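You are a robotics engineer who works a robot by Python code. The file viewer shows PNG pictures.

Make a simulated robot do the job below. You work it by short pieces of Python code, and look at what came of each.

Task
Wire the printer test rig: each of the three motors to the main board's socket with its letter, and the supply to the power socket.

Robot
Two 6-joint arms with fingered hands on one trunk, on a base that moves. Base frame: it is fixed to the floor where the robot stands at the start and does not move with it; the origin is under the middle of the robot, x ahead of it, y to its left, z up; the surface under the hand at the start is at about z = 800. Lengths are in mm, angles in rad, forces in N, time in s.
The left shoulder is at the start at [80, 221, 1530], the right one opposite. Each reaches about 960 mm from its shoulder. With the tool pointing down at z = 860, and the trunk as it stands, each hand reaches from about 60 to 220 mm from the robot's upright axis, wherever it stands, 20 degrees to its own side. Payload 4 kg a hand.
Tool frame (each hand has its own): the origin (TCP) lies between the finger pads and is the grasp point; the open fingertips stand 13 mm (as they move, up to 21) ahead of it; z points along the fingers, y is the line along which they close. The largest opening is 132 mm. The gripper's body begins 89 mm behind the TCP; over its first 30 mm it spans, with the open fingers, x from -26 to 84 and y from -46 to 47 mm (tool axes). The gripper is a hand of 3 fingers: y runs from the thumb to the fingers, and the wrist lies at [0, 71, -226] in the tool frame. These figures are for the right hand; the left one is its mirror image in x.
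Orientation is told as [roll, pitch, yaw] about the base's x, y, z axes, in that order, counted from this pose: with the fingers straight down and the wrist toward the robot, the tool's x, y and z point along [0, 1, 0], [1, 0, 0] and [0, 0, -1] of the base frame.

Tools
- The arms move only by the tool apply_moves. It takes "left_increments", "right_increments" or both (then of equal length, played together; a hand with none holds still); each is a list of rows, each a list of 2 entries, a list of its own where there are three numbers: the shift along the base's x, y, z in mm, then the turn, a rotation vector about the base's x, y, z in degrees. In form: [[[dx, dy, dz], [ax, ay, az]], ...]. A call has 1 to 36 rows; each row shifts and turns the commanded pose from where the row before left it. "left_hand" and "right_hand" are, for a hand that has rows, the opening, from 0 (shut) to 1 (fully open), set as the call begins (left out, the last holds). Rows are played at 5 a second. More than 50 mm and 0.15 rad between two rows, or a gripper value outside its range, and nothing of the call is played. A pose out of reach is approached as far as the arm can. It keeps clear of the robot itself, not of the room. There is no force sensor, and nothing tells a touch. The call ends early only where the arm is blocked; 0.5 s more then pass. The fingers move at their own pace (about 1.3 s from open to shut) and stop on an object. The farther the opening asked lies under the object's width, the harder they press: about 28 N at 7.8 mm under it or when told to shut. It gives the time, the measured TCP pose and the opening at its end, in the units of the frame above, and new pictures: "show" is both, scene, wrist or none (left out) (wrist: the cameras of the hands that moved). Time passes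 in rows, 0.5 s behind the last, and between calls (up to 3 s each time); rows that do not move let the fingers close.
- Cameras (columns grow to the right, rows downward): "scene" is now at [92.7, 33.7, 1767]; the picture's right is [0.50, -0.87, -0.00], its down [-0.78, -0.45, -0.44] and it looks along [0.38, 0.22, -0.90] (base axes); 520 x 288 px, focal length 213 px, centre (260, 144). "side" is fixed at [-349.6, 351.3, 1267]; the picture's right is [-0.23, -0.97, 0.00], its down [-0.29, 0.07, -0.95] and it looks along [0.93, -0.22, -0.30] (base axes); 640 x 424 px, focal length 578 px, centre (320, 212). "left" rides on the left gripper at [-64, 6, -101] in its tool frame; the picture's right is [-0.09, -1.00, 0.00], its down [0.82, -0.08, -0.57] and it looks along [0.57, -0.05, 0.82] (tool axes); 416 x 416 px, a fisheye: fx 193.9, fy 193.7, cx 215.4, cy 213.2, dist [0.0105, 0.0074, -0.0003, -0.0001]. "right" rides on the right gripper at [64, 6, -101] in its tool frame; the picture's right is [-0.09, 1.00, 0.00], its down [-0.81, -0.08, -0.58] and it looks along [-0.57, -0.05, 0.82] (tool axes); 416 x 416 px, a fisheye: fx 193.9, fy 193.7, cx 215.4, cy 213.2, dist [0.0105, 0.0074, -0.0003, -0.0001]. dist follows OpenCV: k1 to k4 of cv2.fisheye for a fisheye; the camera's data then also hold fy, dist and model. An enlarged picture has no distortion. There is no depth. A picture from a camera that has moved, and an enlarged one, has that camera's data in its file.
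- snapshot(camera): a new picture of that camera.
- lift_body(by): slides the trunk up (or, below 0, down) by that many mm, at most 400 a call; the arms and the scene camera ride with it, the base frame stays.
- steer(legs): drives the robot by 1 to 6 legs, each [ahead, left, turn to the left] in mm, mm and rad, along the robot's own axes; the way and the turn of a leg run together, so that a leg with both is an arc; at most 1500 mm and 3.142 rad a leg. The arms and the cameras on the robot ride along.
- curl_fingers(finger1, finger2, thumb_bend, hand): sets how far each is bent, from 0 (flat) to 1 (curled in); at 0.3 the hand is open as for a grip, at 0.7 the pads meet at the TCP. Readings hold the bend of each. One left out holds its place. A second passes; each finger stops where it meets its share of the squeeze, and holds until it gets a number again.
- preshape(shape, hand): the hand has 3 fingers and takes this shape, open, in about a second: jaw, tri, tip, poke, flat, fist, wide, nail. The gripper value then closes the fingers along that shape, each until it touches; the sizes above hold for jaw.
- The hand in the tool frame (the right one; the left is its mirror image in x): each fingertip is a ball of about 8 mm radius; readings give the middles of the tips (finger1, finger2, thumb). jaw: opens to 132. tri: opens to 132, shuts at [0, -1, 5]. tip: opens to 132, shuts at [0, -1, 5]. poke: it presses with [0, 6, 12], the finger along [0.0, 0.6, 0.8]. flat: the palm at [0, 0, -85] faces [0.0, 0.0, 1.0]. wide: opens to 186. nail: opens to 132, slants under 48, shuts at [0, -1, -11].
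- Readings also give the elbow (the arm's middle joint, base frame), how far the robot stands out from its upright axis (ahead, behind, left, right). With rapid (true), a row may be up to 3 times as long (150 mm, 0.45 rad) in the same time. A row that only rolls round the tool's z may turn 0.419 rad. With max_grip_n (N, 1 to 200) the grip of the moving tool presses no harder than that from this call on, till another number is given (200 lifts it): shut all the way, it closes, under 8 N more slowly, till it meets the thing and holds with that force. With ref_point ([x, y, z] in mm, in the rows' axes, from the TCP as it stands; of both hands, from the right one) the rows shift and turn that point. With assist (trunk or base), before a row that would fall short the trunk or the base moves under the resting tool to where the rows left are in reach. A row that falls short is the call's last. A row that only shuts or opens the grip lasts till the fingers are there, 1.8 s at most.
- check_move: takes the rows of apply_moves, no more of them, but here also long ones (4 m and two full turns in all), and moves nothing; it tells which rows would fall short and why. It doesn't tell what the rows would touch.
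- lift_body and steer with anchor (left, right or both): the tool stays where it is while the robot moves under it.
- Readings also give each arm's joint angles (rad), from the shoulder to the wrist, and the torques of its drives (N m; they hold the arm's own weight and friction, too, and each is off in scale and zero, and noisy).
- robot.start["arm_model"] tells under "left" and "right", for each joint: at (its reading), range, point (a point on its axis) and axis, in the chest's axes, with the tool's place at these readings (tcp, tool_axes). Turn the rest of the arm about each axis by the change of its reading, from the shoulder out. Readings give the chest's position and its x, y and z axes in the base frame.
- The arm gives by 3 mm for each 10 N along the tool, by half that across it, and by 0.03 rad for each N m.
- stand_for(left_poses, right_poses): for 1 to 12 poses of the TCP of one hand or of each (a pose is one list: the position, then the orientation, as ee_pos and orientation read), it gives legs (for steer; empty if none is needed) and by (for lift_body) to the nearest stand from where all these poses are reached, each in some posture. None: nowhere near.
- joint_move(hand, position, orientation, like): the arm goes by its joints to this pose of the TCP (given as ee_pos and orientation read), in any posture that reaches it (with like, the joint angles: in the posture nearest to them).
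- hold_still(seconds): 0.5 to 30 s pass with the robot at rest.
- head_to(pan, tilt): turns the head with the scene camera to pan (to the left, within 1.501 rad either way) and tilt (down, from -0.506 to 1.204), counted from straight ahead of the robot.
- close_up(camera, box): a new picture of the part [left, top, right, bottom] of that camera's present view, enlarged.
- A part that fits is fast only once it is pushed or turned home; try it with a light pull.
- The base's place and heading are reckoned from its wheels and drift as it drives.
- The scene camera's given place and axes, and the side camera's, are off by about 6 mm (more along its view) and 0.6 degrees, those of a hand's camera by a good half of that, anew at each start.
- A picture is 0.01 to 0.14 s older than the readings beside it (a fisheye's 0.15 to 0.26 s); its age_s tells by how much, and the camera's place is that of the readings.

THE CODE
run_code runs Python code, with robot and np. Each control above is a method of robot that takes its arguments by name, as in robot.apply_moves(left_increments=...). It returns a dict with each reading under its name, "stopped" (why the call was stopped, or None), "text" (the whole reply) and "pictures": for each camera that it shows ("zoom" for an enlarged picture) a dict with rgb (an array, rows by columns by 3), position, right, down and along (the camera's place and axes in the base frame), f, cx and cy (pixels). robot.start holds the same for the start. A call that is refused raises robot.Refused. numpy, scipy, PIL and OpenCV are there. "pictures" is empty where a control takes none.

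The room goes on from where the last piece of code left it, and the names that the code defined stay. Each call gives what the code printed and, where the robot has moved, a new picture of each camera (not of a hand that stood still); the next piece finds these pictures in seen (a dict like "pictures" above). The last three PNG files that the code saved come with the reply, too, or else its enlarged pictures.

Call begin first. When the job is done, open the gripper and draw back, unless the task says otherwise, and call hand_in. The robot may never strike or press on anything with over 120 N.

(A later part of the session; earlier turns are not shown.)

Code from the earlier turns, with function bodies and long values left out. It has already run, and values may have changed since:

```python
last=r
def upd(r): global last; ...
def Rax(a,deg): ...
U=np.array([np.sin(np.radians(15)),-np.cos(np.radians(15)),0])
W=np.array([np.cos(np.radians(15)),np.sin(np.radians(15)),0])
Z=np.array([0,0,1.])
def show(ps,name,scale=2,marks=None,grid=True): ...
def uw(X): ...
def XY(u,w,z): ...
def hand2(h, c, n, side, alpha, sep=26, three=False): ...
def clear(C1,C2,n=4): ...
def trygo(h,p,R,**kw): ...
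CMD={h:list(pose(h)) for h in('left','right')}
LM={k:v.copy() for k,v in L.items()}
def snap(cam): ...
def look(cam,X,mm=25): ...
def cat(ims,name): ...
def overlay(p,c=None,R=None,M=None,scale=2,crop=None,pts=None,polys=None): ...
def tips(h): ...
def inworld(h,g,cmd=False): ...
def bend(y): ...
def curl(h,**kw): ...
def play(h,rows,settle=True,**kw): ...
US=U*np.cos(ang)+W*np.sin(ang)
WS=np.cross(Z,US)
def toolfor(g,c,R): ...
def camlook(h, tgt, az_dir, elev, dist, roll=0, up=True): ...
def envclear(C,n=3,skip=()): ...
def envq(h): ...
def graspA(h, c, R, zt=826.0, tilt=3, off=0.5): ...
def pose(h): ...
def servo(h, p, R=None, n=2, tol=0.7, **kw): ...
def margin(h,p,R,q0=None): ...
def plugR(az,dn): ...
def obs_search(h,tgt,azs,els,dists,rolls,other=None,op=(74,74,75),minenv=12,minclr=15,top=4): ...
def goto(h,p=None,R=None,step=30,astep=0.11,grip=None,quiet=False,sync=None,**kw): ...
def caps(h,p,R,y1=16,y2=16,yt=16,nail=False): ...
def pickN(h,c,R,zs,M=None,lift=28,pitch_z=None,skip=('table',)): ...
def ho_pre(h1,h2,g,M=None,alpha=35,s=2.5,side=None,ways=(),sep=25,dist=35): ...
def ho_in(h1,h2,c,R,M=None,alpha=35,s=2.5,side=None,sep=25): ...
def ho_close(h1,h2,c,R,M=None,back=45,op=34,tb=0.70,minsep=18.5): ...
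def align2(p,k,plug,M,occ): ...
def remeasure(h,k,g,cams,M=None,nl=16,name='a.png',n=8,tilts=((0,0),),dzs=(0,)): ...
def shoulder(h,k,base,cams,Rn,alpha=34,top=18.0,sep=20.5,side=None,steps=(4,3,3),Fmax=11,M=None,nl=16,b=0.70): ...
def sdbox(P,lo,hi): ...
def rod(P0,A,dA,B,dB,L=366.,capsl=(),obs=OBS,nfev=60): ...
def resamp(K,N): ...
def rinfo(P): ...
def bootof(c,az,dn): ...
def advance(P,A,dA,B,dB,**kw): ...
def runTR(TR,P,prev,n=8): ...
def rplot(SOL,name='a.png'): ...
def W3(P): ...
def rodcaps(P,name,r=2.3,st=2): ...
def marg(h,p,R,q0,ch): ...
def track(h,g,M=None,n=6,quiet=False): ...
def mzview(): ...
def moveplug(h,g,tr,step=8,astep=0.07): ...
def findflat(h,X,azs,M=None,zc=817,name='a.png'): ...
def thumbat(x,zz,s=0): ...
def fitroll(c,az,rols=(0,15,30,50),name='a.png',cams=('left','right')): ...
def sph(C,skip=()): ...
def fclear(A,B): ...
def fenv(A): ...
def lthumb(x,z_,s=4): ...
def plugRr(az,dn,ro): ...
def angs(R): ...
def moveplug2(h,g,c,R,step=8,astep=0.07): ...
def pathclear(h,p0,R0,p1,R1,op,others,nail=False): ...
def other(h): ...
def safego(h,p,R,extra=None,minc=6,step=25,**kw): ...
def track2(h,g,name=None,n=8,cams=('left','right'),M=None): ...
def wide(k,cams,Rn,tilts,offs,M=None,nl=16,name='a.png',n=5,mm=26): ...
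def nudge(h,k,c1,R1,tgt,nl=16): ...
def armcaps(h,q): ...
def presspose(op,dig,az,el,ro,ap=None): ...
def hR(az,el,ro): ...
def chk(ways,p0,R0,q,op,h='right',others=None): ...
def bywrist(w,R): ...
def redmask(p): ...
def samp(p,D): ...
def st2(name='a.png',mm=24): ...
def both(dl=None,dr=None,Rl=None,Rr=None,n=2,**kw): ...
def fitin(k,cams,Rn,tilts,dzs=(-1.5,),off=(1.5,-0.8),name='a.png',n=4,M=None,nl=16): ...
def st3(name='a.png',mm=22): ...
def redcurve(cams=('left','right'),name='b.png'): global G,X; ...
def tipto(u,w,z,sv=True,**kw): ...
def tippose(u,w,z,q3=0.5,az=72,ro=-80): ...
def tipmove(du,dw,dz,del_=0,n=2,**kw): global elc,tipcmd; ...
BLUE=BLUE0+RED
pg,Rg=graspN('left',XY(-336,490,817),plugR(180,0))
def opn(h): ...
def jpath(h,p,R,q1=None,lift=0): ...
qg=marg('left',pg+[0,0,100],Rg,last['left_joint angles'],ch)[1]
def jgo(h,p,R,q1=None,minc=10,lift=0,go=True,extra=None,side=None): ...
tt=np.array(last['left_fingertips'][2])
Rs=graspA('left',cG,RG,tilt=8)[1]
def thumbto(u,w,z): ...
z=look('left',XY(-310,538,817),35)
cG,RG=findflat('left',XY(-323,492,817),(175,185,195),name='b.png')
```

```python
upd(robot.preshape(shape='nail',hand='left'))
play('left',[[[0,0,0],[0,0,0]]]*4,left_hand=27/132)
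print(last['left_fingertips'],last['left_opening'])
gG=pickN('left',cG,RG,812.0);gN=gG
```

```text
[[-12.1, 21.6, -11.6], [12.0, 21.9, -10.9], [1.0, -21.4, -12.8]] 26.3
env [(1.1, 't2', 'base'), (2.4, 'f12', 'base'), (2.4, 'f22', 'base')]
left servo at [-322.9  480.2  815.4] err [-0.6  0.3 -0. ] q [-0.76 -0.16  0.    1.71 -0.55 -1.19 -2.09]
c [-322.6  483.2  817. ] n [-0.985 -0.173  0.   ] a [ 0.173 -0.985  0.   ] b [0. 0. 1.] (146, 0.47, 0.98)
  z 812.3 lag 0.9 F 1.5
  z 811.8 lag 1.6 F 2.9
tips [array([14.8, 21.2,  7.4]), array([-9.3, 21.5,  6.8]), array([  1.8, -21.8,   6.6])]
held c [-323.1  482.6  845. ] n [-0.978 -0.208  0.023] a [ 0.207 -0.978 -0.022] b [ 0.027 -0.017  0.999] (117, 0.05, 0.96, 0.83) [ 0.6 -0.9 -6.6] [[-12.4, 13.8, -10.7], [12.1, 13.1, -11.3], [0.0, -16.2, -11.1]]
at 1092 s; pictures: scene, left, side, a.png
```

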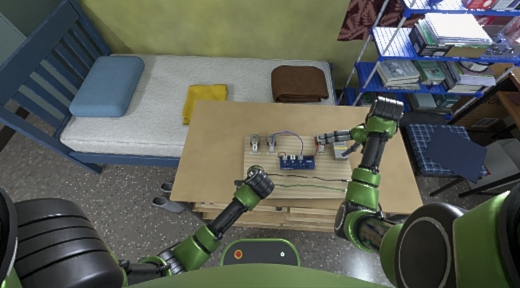

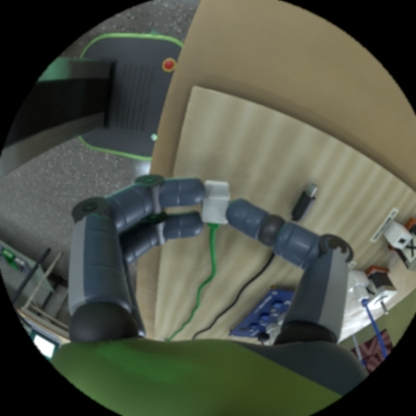

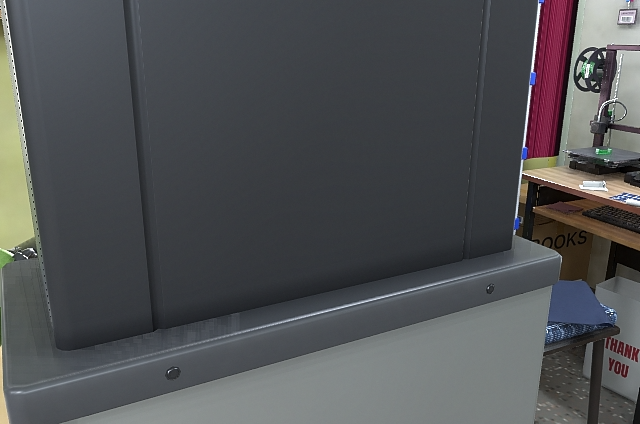

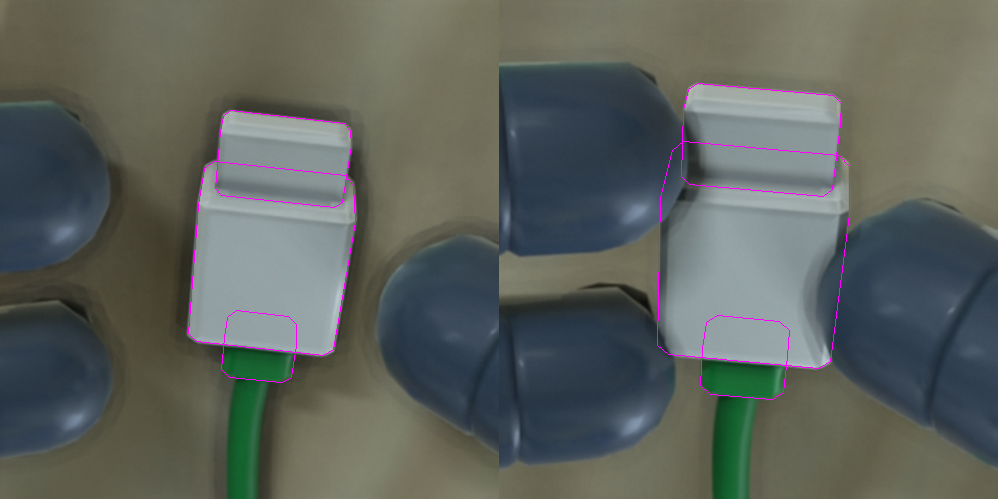

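```python
qR0=np.array([-0.4,0.3,0,1.2,0.3,-1.3,0.0])
def hocheck(h1,h2,g,pos,az,dn,qs,alpha=35,sep=25,side=None,ch=None):
    ch=np.array(last['chest position']) if ch is None else ch
    c=XY(*pos);R=plugR(az,dn);p1,R1_=toolfor(g,c,R);m1,q1=marg(h1,p1,R1_,last[h1+'_joint angles'],ch)
    sd=-R[:,1]*np.sign(R[:,1]@W) if side is None else side
    p2,R2=hand2(h2,c-3*R[:,0],R[:,0],sd,alpha,sep)
    m2,q2=max((marg(h2,p2,R2,q,ch) for q in qs),key=lambda t:t[0]);m3,_=marg(h2,p2-80*R2[:,2]+10*Z,R2,q2,ch)
    C2=caps(h2,p2,R2,20,43,21);C1=caps(h1,p1,R1_,13,13,15,nail=True)
    print(pos,az,dn,'m',m1,m2,m3,'arm',round(fclear(sph(armcaps(h1,q1)+C1[-3:]),sph(armcaps(h2,q2)+C2[-3:]))),'env',envclear(C1+C2,1),'cab',clear(C1+C2,BLUE,1)[0][0],q1.round(1),q2.round(1))
    return q2
QS=[qR0,qR0+[0,0,0,0,0,0,2],qR0-[0,0,0,0,0,0,2],qR0+[0,0,0,0,1.5,0,0],qR0+[0,0,0,0,-1.5,0,0]]
for pos in [(-340,520,880),(-380,520,880),(-380,550,885),(-420,520,880)]:
    for az in (190,200,215): hocheck('left','right',gG,pos,az,45,QS)
p2,R2=hand2('right',LM['mX']+13*Z,-Z,-WS,35,25)
for q in QS: print(margin('right',p2,R2,q)[0],margin('right',p2,R2,q)[1].round(2))
```

```text
(-340, 520, 880) 190 45 m 0.07 0.61 0.41 arm 90 env [(43.0, 't0', 'base')] cab 144.7 [-0.2 -0.3  0.   1.8  0.7 -0.7 -2.9] [-0.5 -0.3  0.   1.9  0.1 -1.4 -0.5]
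(-340, 520, 880) 200 45 m 0.47 0.57 0.4 arm 90 env [(43.0, 't0', 'base')] cab 134.0 [-0.2 -0.4  0.   1.9  0.4 -0.5 -2.5] [-0.4 -0.2  0.   1.8  0.2 -1.4 -0.8]
(-340, 520, 880) 215 45 m 0.68 0.5 0.3 arm 90 env [(43.0, 't0', 'base')] cab 105.8 [-0.4 -0.4  0.   1.9 -0.4 -0.5 -1.6] [-0.3 -0.1  0.   1.8  0.2 -1.5 -1.1]
(-380, 520, 880) 190 45 m -1 0.61 0.44 arm 90 env [(43.0, 't0', 'base')] cab 165.8 [-0.  -0.3  0.   1.8  0.7 -0.8 -3. ] [-0.6 -0.2  0.   1.8  0.1 -1.4 -0.4]
(-380, 520, 880) 200 45 m 0.18 0.58 0.42 arm 90 env [(43.0, 't0', 'base')] cab 149.6 [-0.1 -0.4  0.   1.9  0.6 -0.6 -2.8] [-0.5 -0.2  0.   1.8  0.1 -1.4 -0.7]
(-380, 520, 880) 215 45 m 0.66 0.52 0.33 arm 90 env [(43.0, 't0', 'base')] cab 120.1 [-0.2 -0.5  0.   1.9 -0.1 -0.5 -2. ] [-0.4 -0.1  0.   1.7  0.2 -1.5 -1. ]
(-380, 550, 885) 190 45 m -1 0.59 0.43 arm 90 env [(48.0, 't0', 'base')] cab 142.3 [-0.  -0.3  0.   1.8  0.7 -0.8 -3. ] [-0.5 -0.1  0.   1.8  0.1 -1.4 -0.5]
(-380, 550, 885) 200 45 m 0.2 0.56 0.38 arm 90 env [(48.0, 't0', 'base')] cab 124.0 [-0.1 -0.3  0.   1.8  0.6 -0.6 -2.8] [-0.5 -0.1  0.   1.8  0.1 -1.4 -0.7]
(-380, 550, 885) 215 45 m 0.69 0.51 0.31 arm 90 env [(48.0, 't0', 'base')] cab 92.7 [-0.2 -0.4  0.   1.9 -0.  -0.5 -2.1] [-0.4 -0.   0.   1.7  0.2 -1.5 -1. ]
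(-420, 520, 880) 190 45 m -1 0.62 0.47 arm 90 env [(43.0, 't0', 'base')] cab 184.5 [ 0.1 -0.3  0.   1.9  0.7 -0.8 -3. ] [-0.7 -0.1  0.   1.8  0.1 -1.4 -0.3]
(-420, 520, 880) 200 45 m -1 0.59 0.43 arm 90 env [(43.0, 't0', 'base')] cab 166.2 [ 0.1 -0.4  0.   1.9  0.7 -0.7 -3. ] [-0.6 -0.1  0.   1.7  0.1 -1.4 -0.5]
(-420, 520, 880) 215 45 m 0.57 0.54 0.35 arm 90 env [(43.0, 't0', 'base')] cab 135.7 [-0.  -0.5  0.   1.9  0.3 -0.5 -2.4] [-0.5 -0.   0.   1.7  0.2 -1.5 -0.9]
0.31 [-0.66  0.36  0.    1.12 -0.6  -1.69 -0.23]
0.31 [-0.66  0.36  0.    1.12 -0.6  -1.69 -0.23]
0.31 [-0.66  0.36  0.    1.12 -0.6  -1.69 -0.23]
0.31 [-0.66  0.36  0.    1.12 -0.6  -1.69 -0.23]
0.31 [-0.66  0.36  0.    1.12 -0.6  -1.69 -0.23]
at 1092 s; pictures: none, as the robot has not moved
```

```python
ok=moveplug('left',gG,((-480,480,846),190,0),step=12)
gG,i1=track('left',gG)
s1=look('scene',XY(-230,540,815),330)
if ok:
    ok=moveplug('left',gG,((-440,495,862),200,22),step=8)
    gG,i2=track('left',gG)
cat([i1,i2],'b.png');show([s1,look('scene',XY(-230,540,815),330)],'a.png',1.6,grid=False)
```

```text
((-480, 480, 846), 190, 0) margin 0.29 [(42.2, 't2', 'table')] [(257.4, 't0', 'plugmY')]
c [-480.4  480.4  846.2] n [-0.985 -0.173  0.002] a [ 0.173 -0.985  0.006] b [0.001 0.006 1.   ] (107, 0.06, 0.91, 0.8) [ 0.7 -0.9 -6.4] rot in hand [-0.  0.  0.] [[-12.4, 13.8, -10.7], [12.1, 13.1, -11.3], [0.0, -16.2, -11.1]]
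((-440, 495, 862), 200, 22) margin 0.4 [(53.7, 'f12', 'table')] [(238.1, 't0', 'plugmY')]
c [-439.9  495.2  860.9] n [-0.872 -0.324 -0.367] a [ 0.35  -0.937 -0.005] b [-0.342 -0.133  0.93 ] (108, 0.13, 0.94, 0.8) [ 0.6 -0.9 -6.5] rot in hand [ 0. -0. -0.] [[-12.4, 13.8, -10.7], [12.1, 13.1, -11.3], [0.0, -16.2, -11.1]]
at 1099 s; pictures: scene, left, side, b.png, a.png
```

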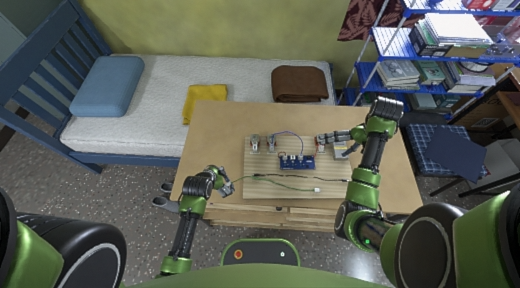

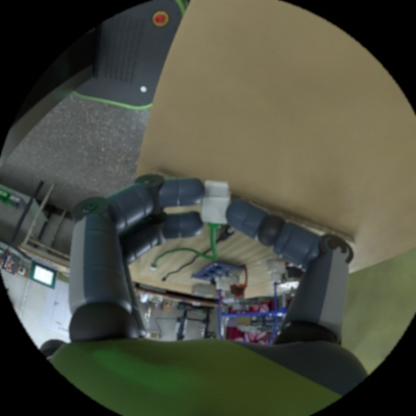

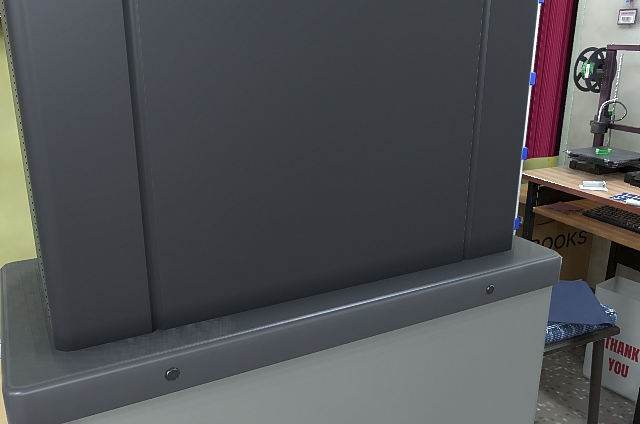

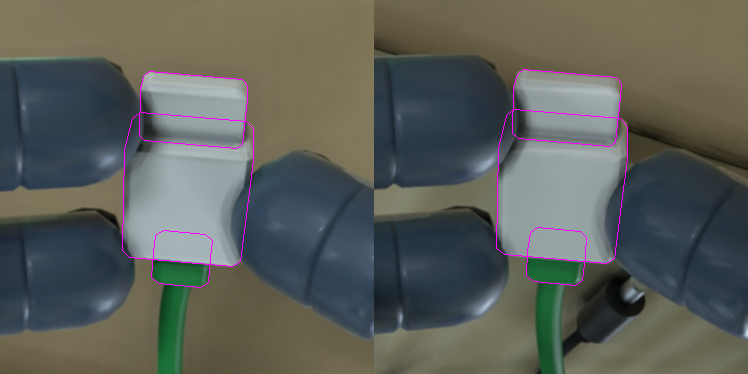

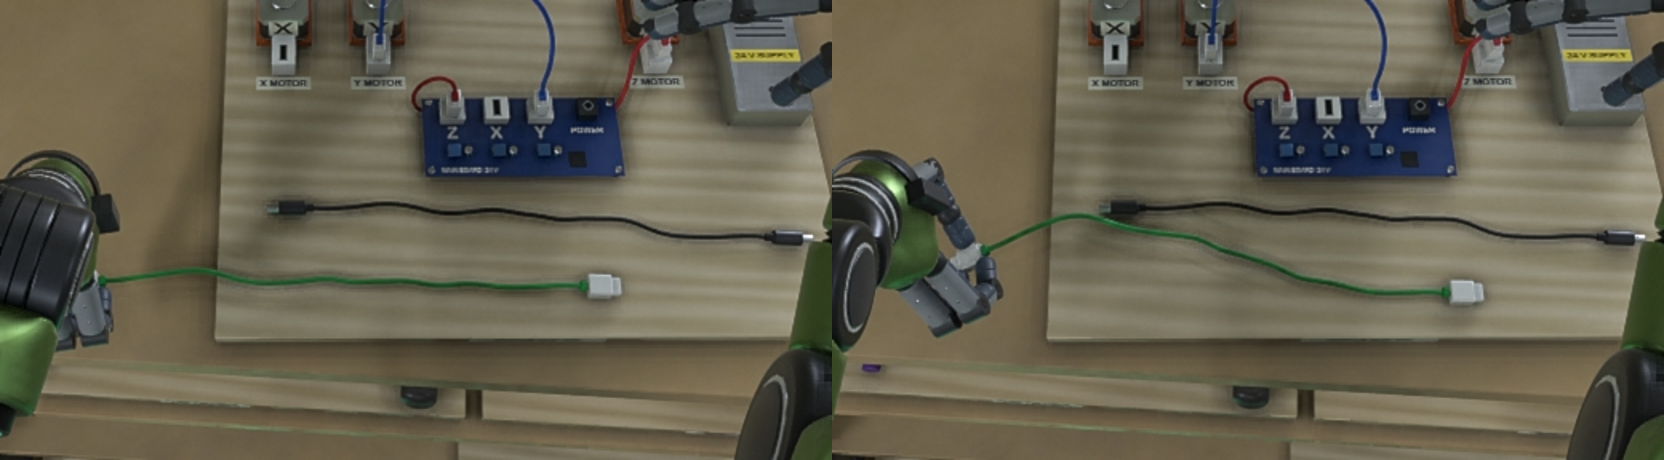

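```python
ok=moveplug('left',gG,((-405,520,880),208,45),step=8)
gG,i2=track('left',gG);cat([i2],'b.png')
curl('right',finger1=bend(19),finger2=bend(43),thumb_bend=bend(19))
c,R=inworld('left',gG);sd=-R[:,1]*np.sign(R[:,1]@W)
p2,R2=hand2('right',c-3*R[:,0],R[:,0],sd,35,25)
q2=hocheck('left','right',gG,(-405,520,880),208,45,QS)
CMD['right']=list(pose('right'))
print(uw(R2[:,2]).round(2),uw(p2-110*R2[:,2]).round())
jgo('right',p2-120*R2[:,2]+20*Z,R2,q2,go=False)
show([look('scene',XY(-230,540,815),330)],'a.png',2,grid=False)
```

```text
((-405, 520, 880), 208, 45) margin 0.3 [(57.1, 'f11', 'base')] [(206.7, 't1', 'plugmY')]
c [-402.1  521.3  879.8] n [-0.688 -0.353 -0.635] a [ 0.451 -0.893  0.008] b [-0.569 -0.281  0.773] (94, 0.42, 0.82, 0.72) [ 1.7 -1.  -5.8] rot in hand [-1. -6. -0.] [[-12.3, 13.0, -11.4], [12.1, 13.1, -11.3], [0.0, -16.2, -11.1]]
right tips [[12.1, 22.7, 6.9], [-12.7, 47.1, 6.2], [-0.5, -20.5, 3.6]] [0.6, 0.46, 0.63]
(-405, 520, 880) 208 45 m 0.08 0.57 0.39 arm 95 env [(43.0, 't0', 'base')] cab 144.5 [ 0.  -0.5  0.   1.8  0.8 -0.5 -2.9] [-0.5 -0.1  0.   1.7  0.2 -1.4 -0.8]
[-0.82  0.22 -0.52] [-304.  503.  942.]
jgo 26 env/hand/cables/arm [103.  94.  21. 145.] margin 0.02 q [-0.2  -0.25  0.    2.08  0.31 -1.72 -1.  ]
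at 1103 s; pictures: scene, right, left, side, b.png, a.png
```

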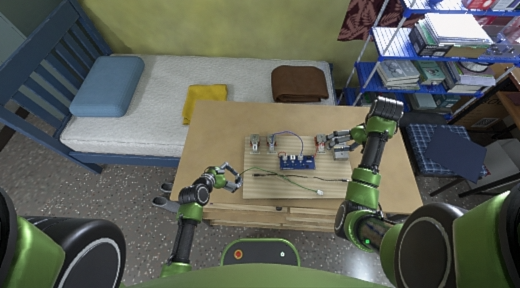

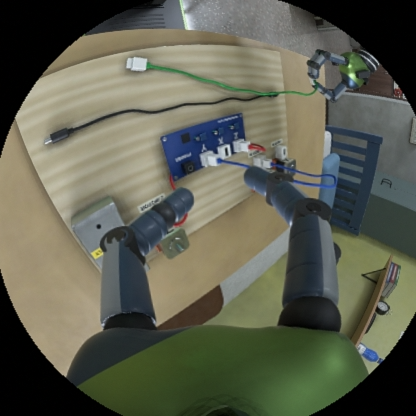

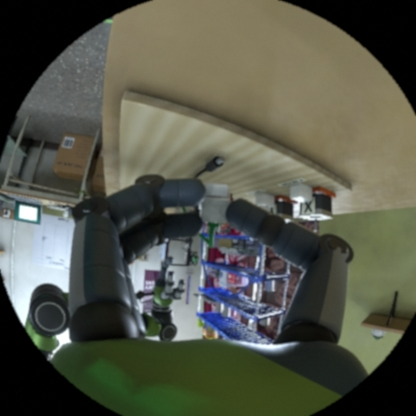

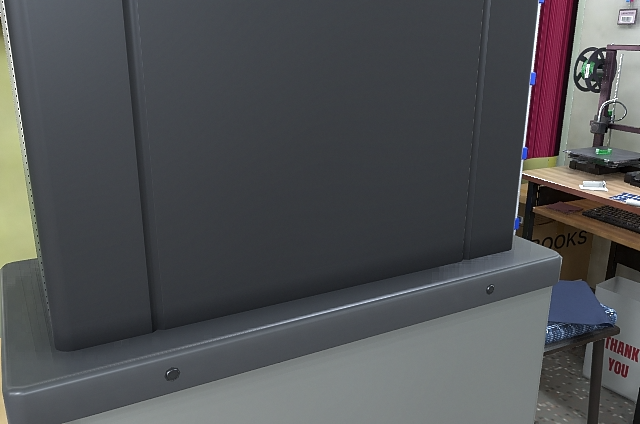

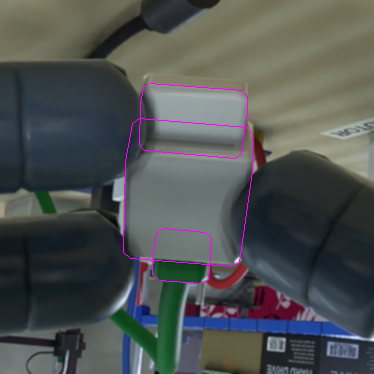

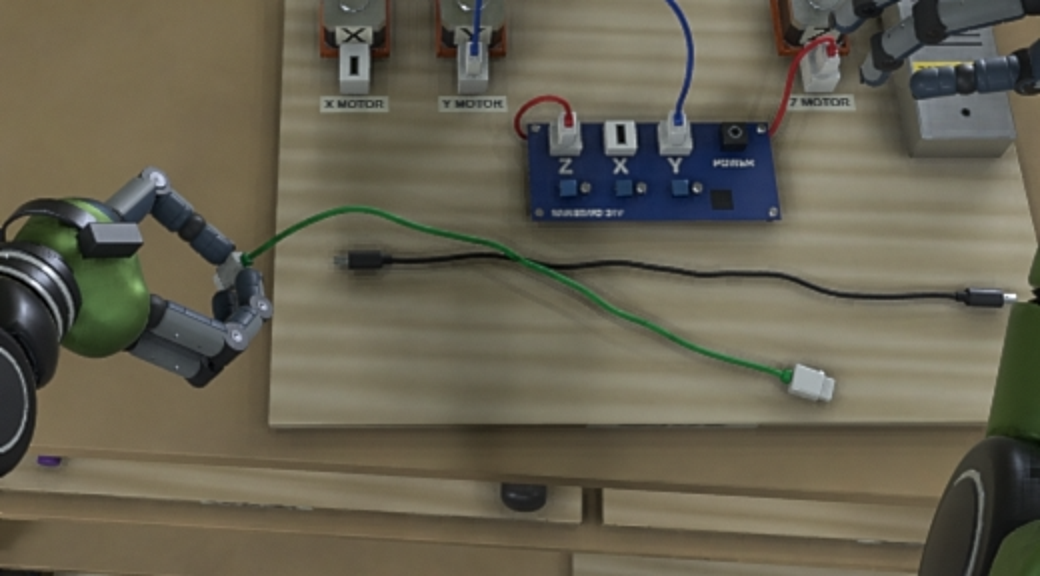

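```python
def curve3(col,cams,box,res=3,thr=0.0):
    Vs=[snap(cam) for cam in cams];return Vs
GRN=[('g%d'%i,XY(*a),XY(*b_),5.) for i,(a,b_) in enumerate(zip([(-395,525,888),(-340,550,915),(-260,535,895),(-150,495,835)],[(-340,550,915),(-260,535,895),(-150,495,835),(-55,465,817)]))]
safego('right',CMD['right'][0]+XY(0,-40,-15),Rax(W,-6)@CMD['right'][1])
jgo('right',p2-120*R2[:,2]+20*Z,R2,q2,extra=BLUE+GRN)
show([snap('right')],'b.png',2)
```

```text
clear 99.0 [99.0, 78.5]
jgo 24 env/hand/cables/arm [101.  94.  36. 146.] margin 0.04 q [-0.2  -0.25  0.    2.08  0.31 -1.72 -1.  ]
right at [-295.2  501.2  966.6] [-0.19 -0.26  0.    2.09  0.31 -1.73 -1.01]
at 1112 s; pictures: scene, right, side, b.png
```

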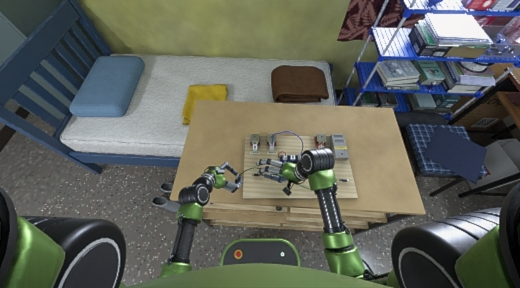

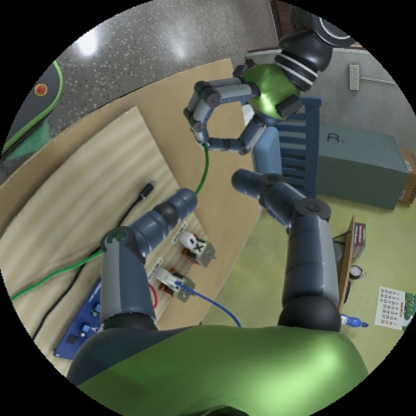

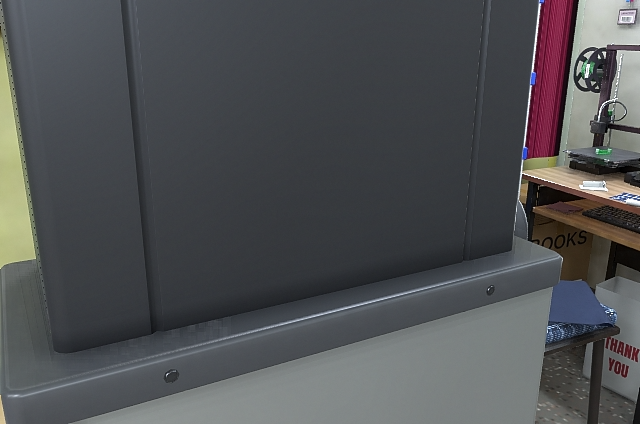

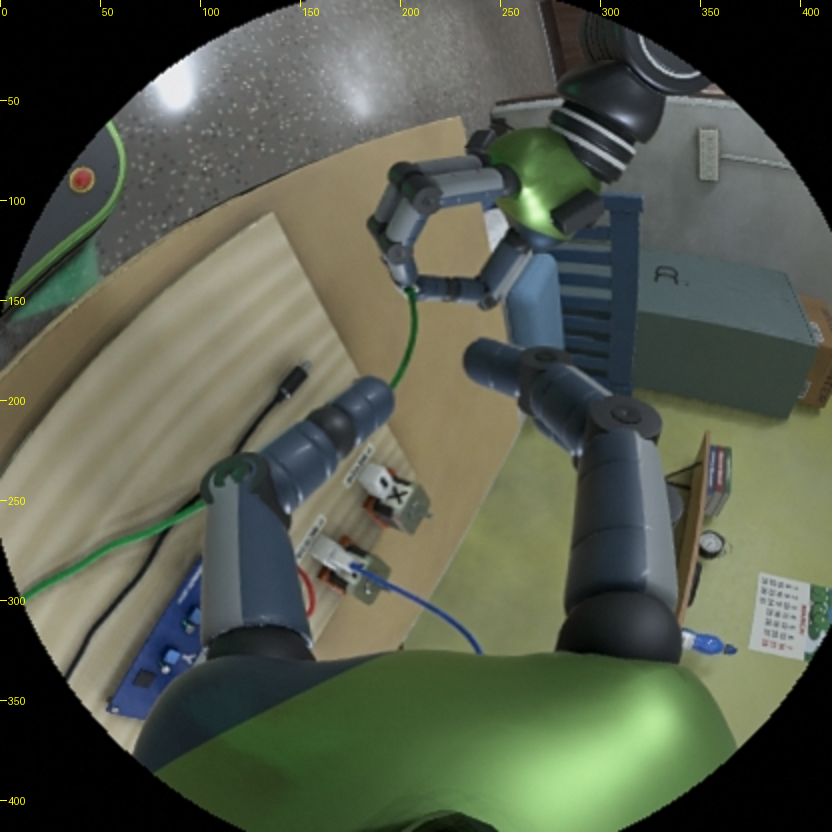

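```python
r_=ho_pre('left','right',gN,s=3.5)
if r_: c1,R1=r_
show([snap('right')],'b.png',1.6)
```

```text
c [-403.6  520.7  879.6] n [-0.643 -0.331 -0.69 ] a [ 0.454 -0.891  0.004] b [-0.616 -0.311  0.724] (117, 0.41, 0.79, 0.68) [ 0.6 -1.  -6.5]
y2 74 clear [(1.8, 't2', 'f12'), (1.9, 'f22', 'f12'), (7.9, 't2', 't2')] [(5.1, 't2', 'f12'), (8.1, 'f22', 'f12')] [(42.0, 't0', 'base'), (43.5, 't1', 'base')]
right tips [[12.0, 20.2, 5.7], [-11.2, 73.2, 4.9], [-0.5, -20.5, 3.6]] [0.63, 0.31, 0.63]
right at uw [-333.1  507.8  939.2] err [ 0.1  0.5 -1.2] [-0.1  0.2 -0. ] q [-0.35 -0.23  0.    2.01  0.22 -1.62 -0.89]
right at uw [-367.   518.2  904.7] err [ 1.7  0.  -0.2] [-0.  -0.2 -0.1] q [-0.44 -0.17  0.    1.86  0.2  -1.51 -0.82]
c [-403.7  520.4  880.1] n [-0.67  -0.37  -0.644] a [ 0.473 -0.881  0.014] b [-0.572 -0.295  0.765] (129, 0.57, 0.72, np.float64(0.29), np.float64(0.68)) [ 1.  -0.7 -7. ]
at 1116 s; pictures: scene, right, side, a.png, b.png
```

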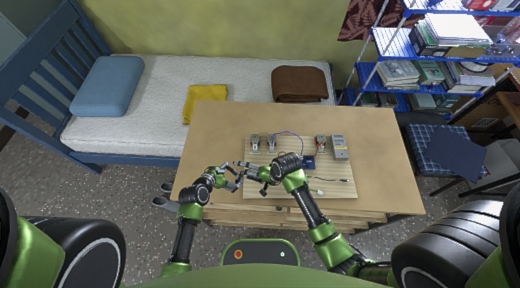

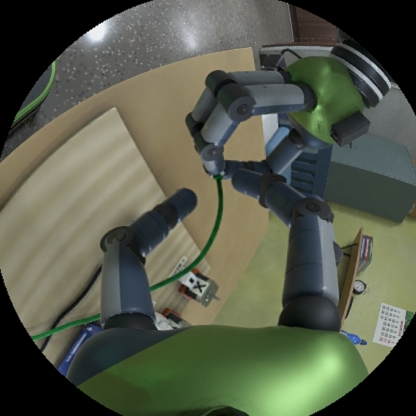

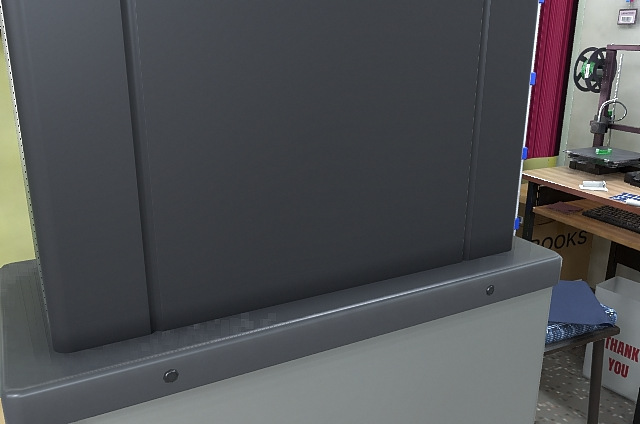

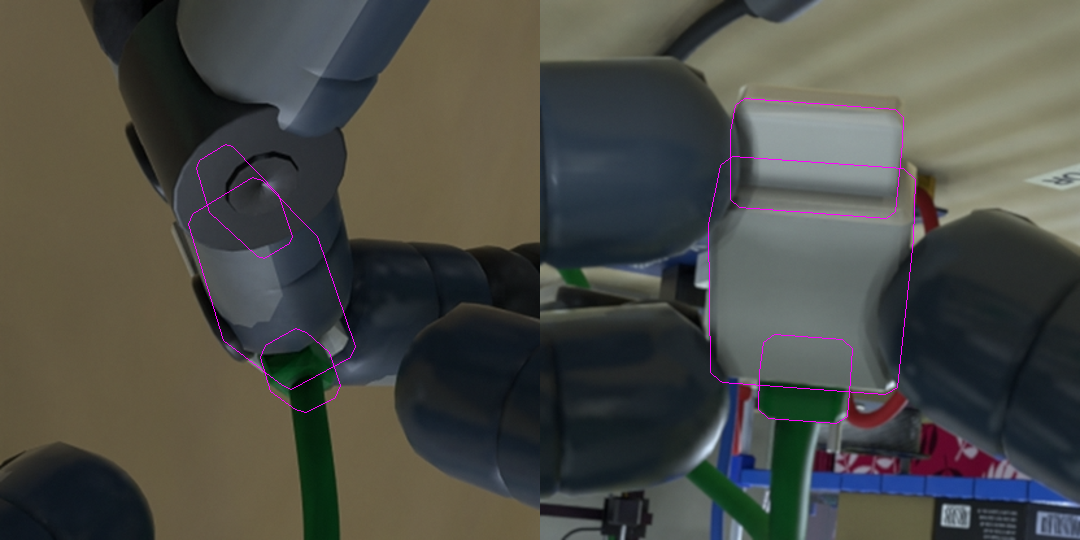

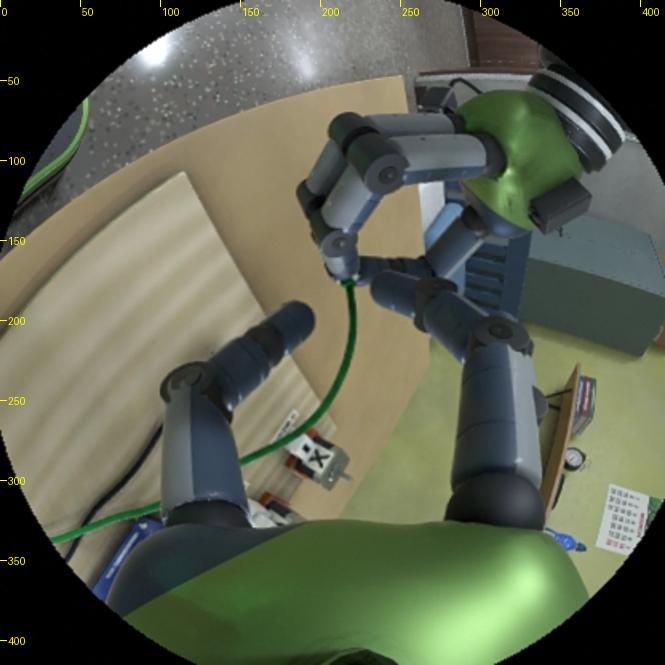

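```python
c0_,R1=inworld('left',gN);print(uw(c0_).round(1),angs(R1));c1=(c1+c0_)/2
ho_in('left','right',c1,R1,s=3.5)
```

```text
[-403.8  520.6  879.5] (208, 45, 0)
right servo at [-397.1  525.6  884. ] err [-0.4 -0.8 -1.5] q [-0.52 -0.11  0.    1.75  0.15 -1.45 -0.77]
[(4.6, 't2', 'f12'), (8.0, 'f22', 'f12')] tips in plug frame [array([-3.5, -3.9, 20.5]), array([-29.9, -41.7,  55.8]), array([ -0.5,   4.3, -21.2])]
at 1121 s; pictures: scene, right, side, b.png
```

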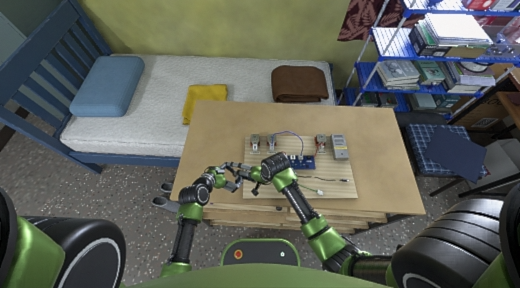

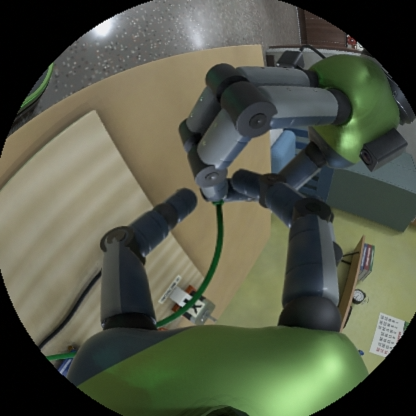

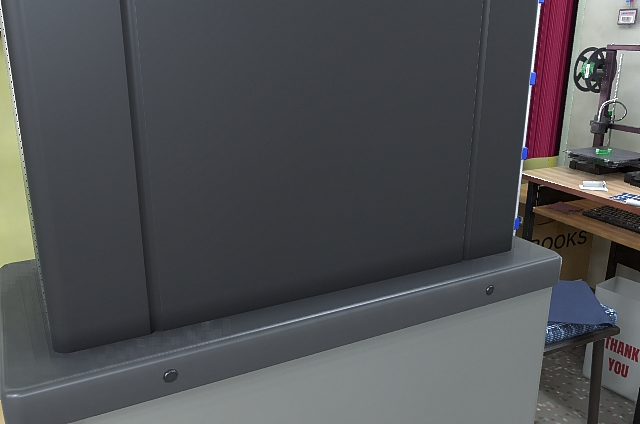

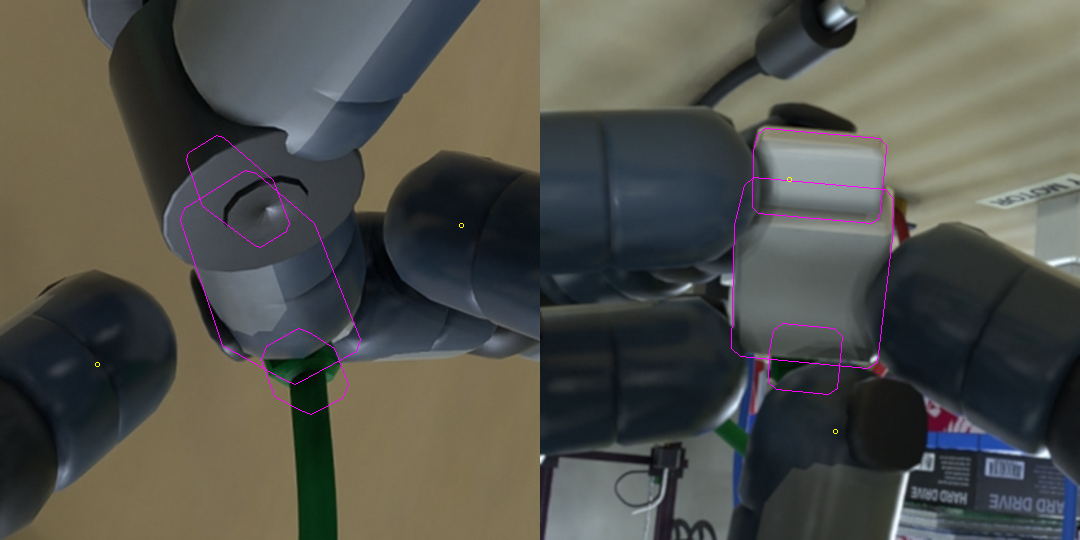

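```python
goto('right',CMD['right'][0]-1.2*R1[:,0],quiet=True,sync=False)
gG2=ho_close('left','right',c1,R1)
```

```text
right at uw [-398.1  526.5  886.4] err [-2.4 -0.3  1.9] [-0.2 -0.   0.2] q [-0.52 -0.11  0.    1.75  0.16 -1.45 -0.78]
right tips [[11.7, 16.5, 5.2], [-11.6, 73.2, 5.5], [0.7, -16.9, 4.1]] [0.65, 0.3, 0.65]
right tips [[12.0, 8.4, 2.9], [-11.6, 73.2, 5.5], [-0.6, -8.6, 5.0]] [0.71, 0.3, 0.7]
sep 21.3 [array([-3.5,  0.7,  9.8]), array([-30.8, -43.3,  55.5]), array([ -3.5,  -2.9, -11.1])]
left at uw [-434.7  504.7  899.3] err [ 1.3 -1.4 -0.8] [-0.1 -0.  -0.1] q [ 0.14 -0.5   0.    2.    0.66 -0.66 -2.9 ]
c [-403.9  519.5  881.9] n [-0.609 -0.245 -0.755] a [ 0.433 -0.9   -0.058] b [-0.665 -0.362  0.654] (161, 0.98, 0.66, 0.64)
tips in plug frame [array([-3.4, -0.3,  8.1]), array([-30.6, -46.6,  51.4]), array([ -2.6,  -2.6, -11.9])] [[12.0, 8.4, 2.9], [-11.6, 73.2, 5.5], [0.3, -7.9, 3.9]]
at 1129 s; pictures: scene, right, left, side, a.png
```

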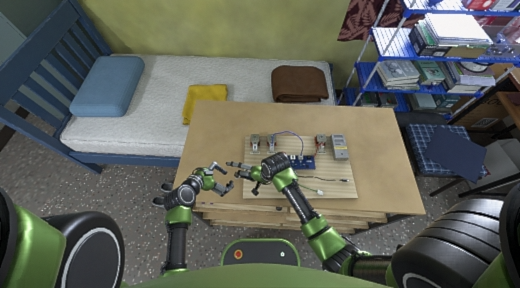

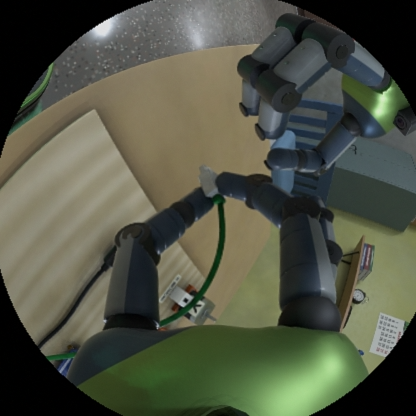

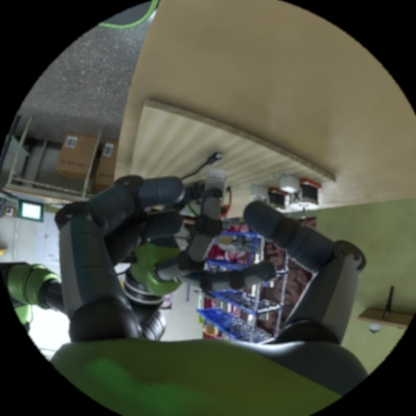

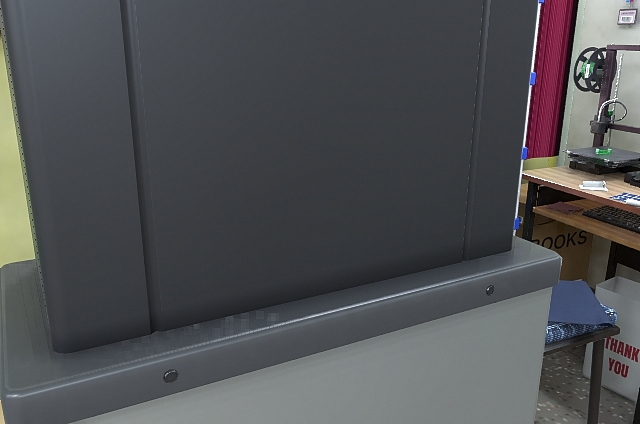

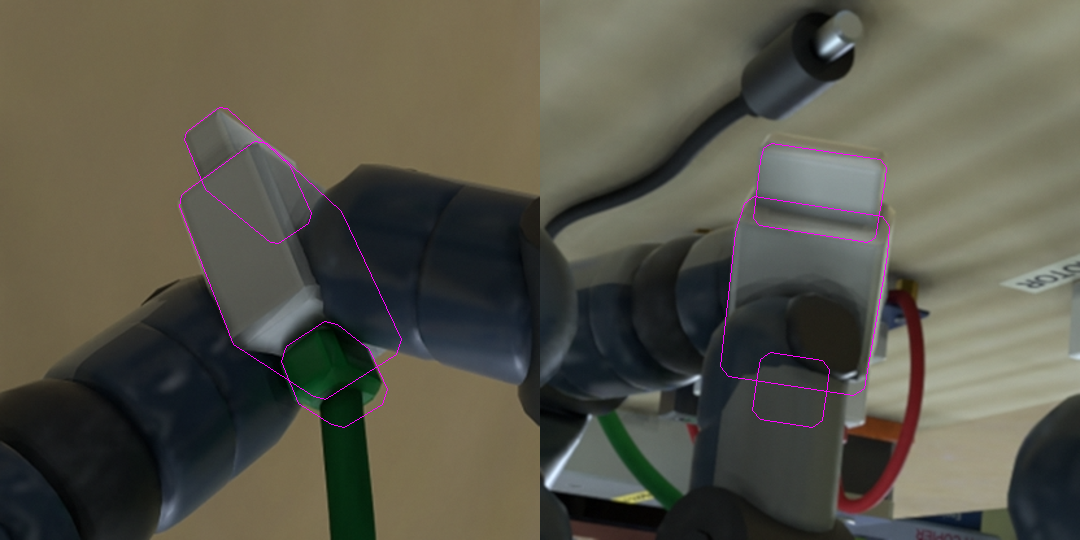

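```python
RL=np.array([-Z,-WS,-US]).T
k='mX'
pI,RIn=toolfor(gG2,LM[k]+9*Z,RL)
for y2 in (30,43,60,74): print(y2,envclear(caps('right',pI,RIn,9,y2,9),3),clear(caps('right',pI,RIn,9,y2,9),BLUE,1))
m,qI=margin('right',pI,RIn);print(m,qI.round(2),margin('right',pI+30*Z,RIn)[0])
oth=caps('right',pI,RIn,9,43,9)+caps('right',pI+25*Z,RIn,9,43,9)+armcaps('right',qI)
O=obs_search('left',LM[k]+8*Z,(165,180,195,210),(15,22,30),(190,220,255),(-20,5,30,60),other=oth,op=(25,25,25),top=8)
```

```text
30 [(-1.0, 'f22', 'mX'), (2.6, 'f12', 'mXso'), (3.5, 't2', 'mXso')] [(32.9, 't0', 'plugmY')]
43 [(2.6, 'f12', 'mXso'), (3.0, 'f22', 'mX'), (3.5, 't2', 'mXso')] [(32.9, 't0', 'plugmY')]
60 [(2.6, 'f12', 'mXso'), (3.5, 't2', 'mXso'), (6.6, 't2', 'mX')] [(32.9, 't0', 'plugmY')]
74 [(2.6, 'f12', 'mXso'), (3.5, 't2', 'mXso'), (6.6, 't2', 'mX')] [(32.9, 't0', 'plugmY')]
0.31 [-0.61  0.37  0.    1.12 -0.52 -1.7  -0.29] 0.23
((210, 15, 255, 5), 0.34, 50.4, 46.4) [-452.  617.  871.]
((210, 22, 255, 5), 0.51, 67.3, 36.2) [-448.  620.  887.]
((210, 15, 220, 5), 0.5, 40.9, 25.9) [-423.  634.  862.]
((210, 30, 255, 30), 0.37, 78.8, 16.9) [-442.  625.  905.]
((210, 15, 255, -20), 0.6, 51.1, 43.2) [-451.  615.  871.]
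((210, 22, 255, 30), 0.11, 59.6, 45.1) [-449.  622.  887.]
((195, 22, 220, 5), 0.08, 54.2, 40.8) [-429.  659.  874.]
((195, 22, 190, 5), 0.16, 35.4, 23.2) [-402.  666.  862.]
at 1129 s; pictures: none, as the robot has not moved
```

```python
upd(robot.preshape(shape='jaw',hand='left')) if False else None
pO,RO=camlook('left',LM[k]+8*Z,Rax(Z,210)@U,22,255,5)
CMD['left']=list(pose('left'))
if safego('left',CMD['left'][0]+XY(-35,10,5),CMD['left'][1]):
    curl('left',finger1=bend(40),finger2=bend(40),thumb_bend=bend(40))
    safego('left',pO,RO)
pm,Rm=toolfor(gG2,XY(-360,600,890),plugR(190,70))
ok=safego('right',pm,Rm,step=10,astep=0.07)
gG2,i1=track('right',gG2) if ok else (gG2,None)
show([look('scene',XY(-230,580,815),330)],'a.png',2,grid=False);cat([i1],'b.png')
```

```text
clear 92.2 [27.0, 99.0]
NO: left hand would fall short: row 1 (row 1: the arm would meet the robot's body; short by 9.0 mm and 0.0 rad; the last pose is in reach with the trunk moved by 100.0 mm; with assist the robot looks for a place from which the rows are in reach)
  clear 47.9 [31.8, 94.5]
c [-360.3  601.5  887.6] n [-0.337 -0.048 -0.94 ] a [ 0.152 -0.988 -0.004] b [-0.929 -0.144  0.34 ] (91, 0.58, 0.79, 0.6) [8.3 0.1 7.9] rot in hand [  84.   85. -102.] [[12.0, 8.4, 2.9], [-11.6, 73.2, 5.5], [0.3, -7.9, 3.9]]
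at 1132 s; pictures: scene, right, side, a.png, b.png
```

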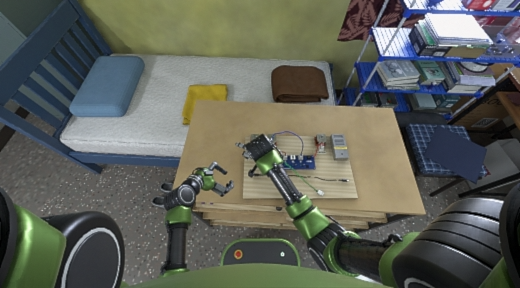

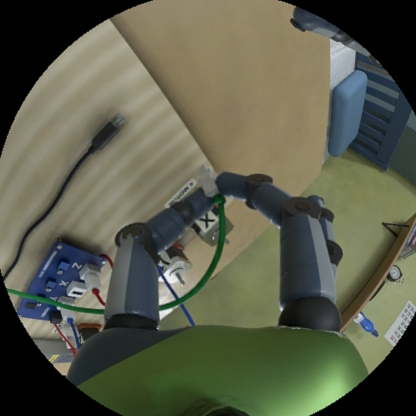

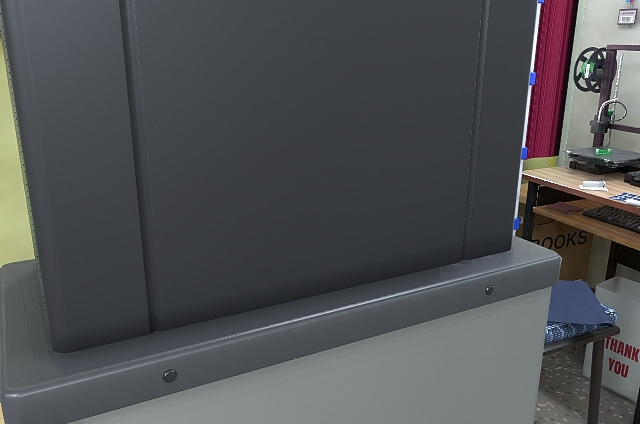

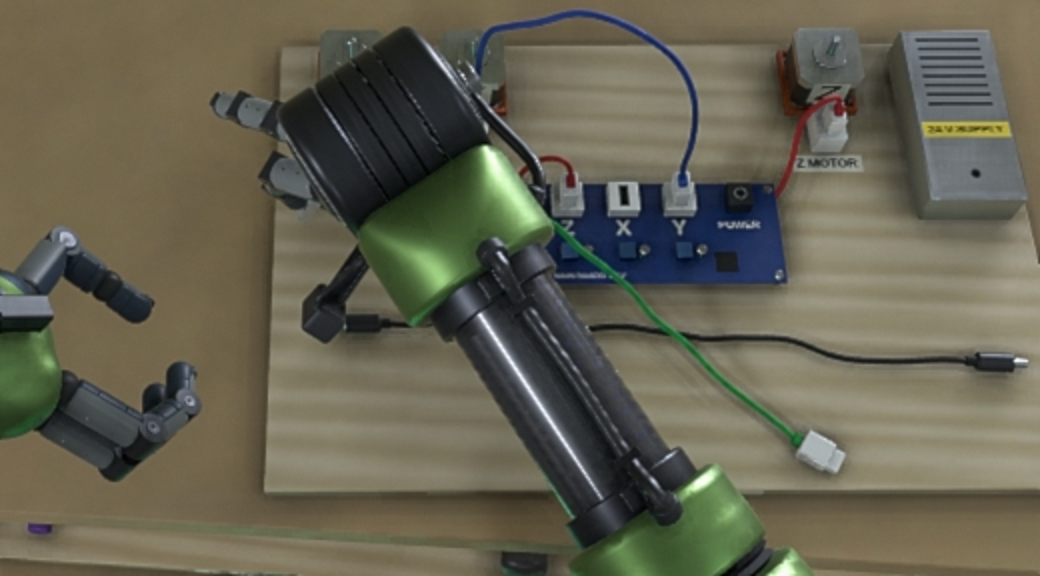

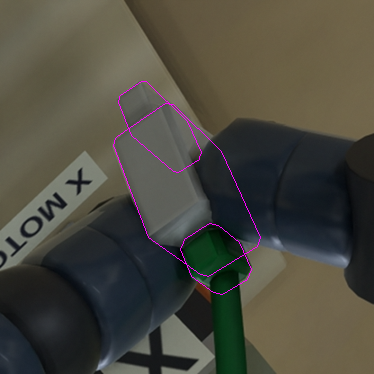

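```python
curl('left',finger1=bend(40),finger2=bend(40),thumb_bend=bend(40))
pO,RO=camlook('left',LM[k]+8*Z,Rax(Z,210)@U,22,270,5)
ok=safego('left',pO,RO)
if ok:
    pm,Rm=toolfor(gG2,LM[k]+(16+16)*Z-4*WS,RL)
    if safego('right',pm,Rm,step=10,astep=0.07):
        gG2,ims=track2('right',gG2,'b.png')
show([look('scene',XY(-230,580,815),330)],'a.png',2,grid=False)
```

```text
left tips [[-12.4, 38.4, 3.9], [12.3, 39.7, 4.5], [0.3, -42.0, 3.9]] [0.52, 0.52, 0.5]
  clear 72.5 [46.2, 99.0]
  clear 17.7 [51.6, 40.0]
[-338.7  678.2  866.7] (6, 90, -177) (141, 0.52, 0.76, 0.77) [8.4 0.3 7.7] turned [-3.  0. -0.] [[12.0, 8.4, 2.9], [-11.6, 73.2, 5.5], [0.3, -7.9, 3.9]]
at 1139 s; pictures: scene, right, left, side, b.png, a.png
```

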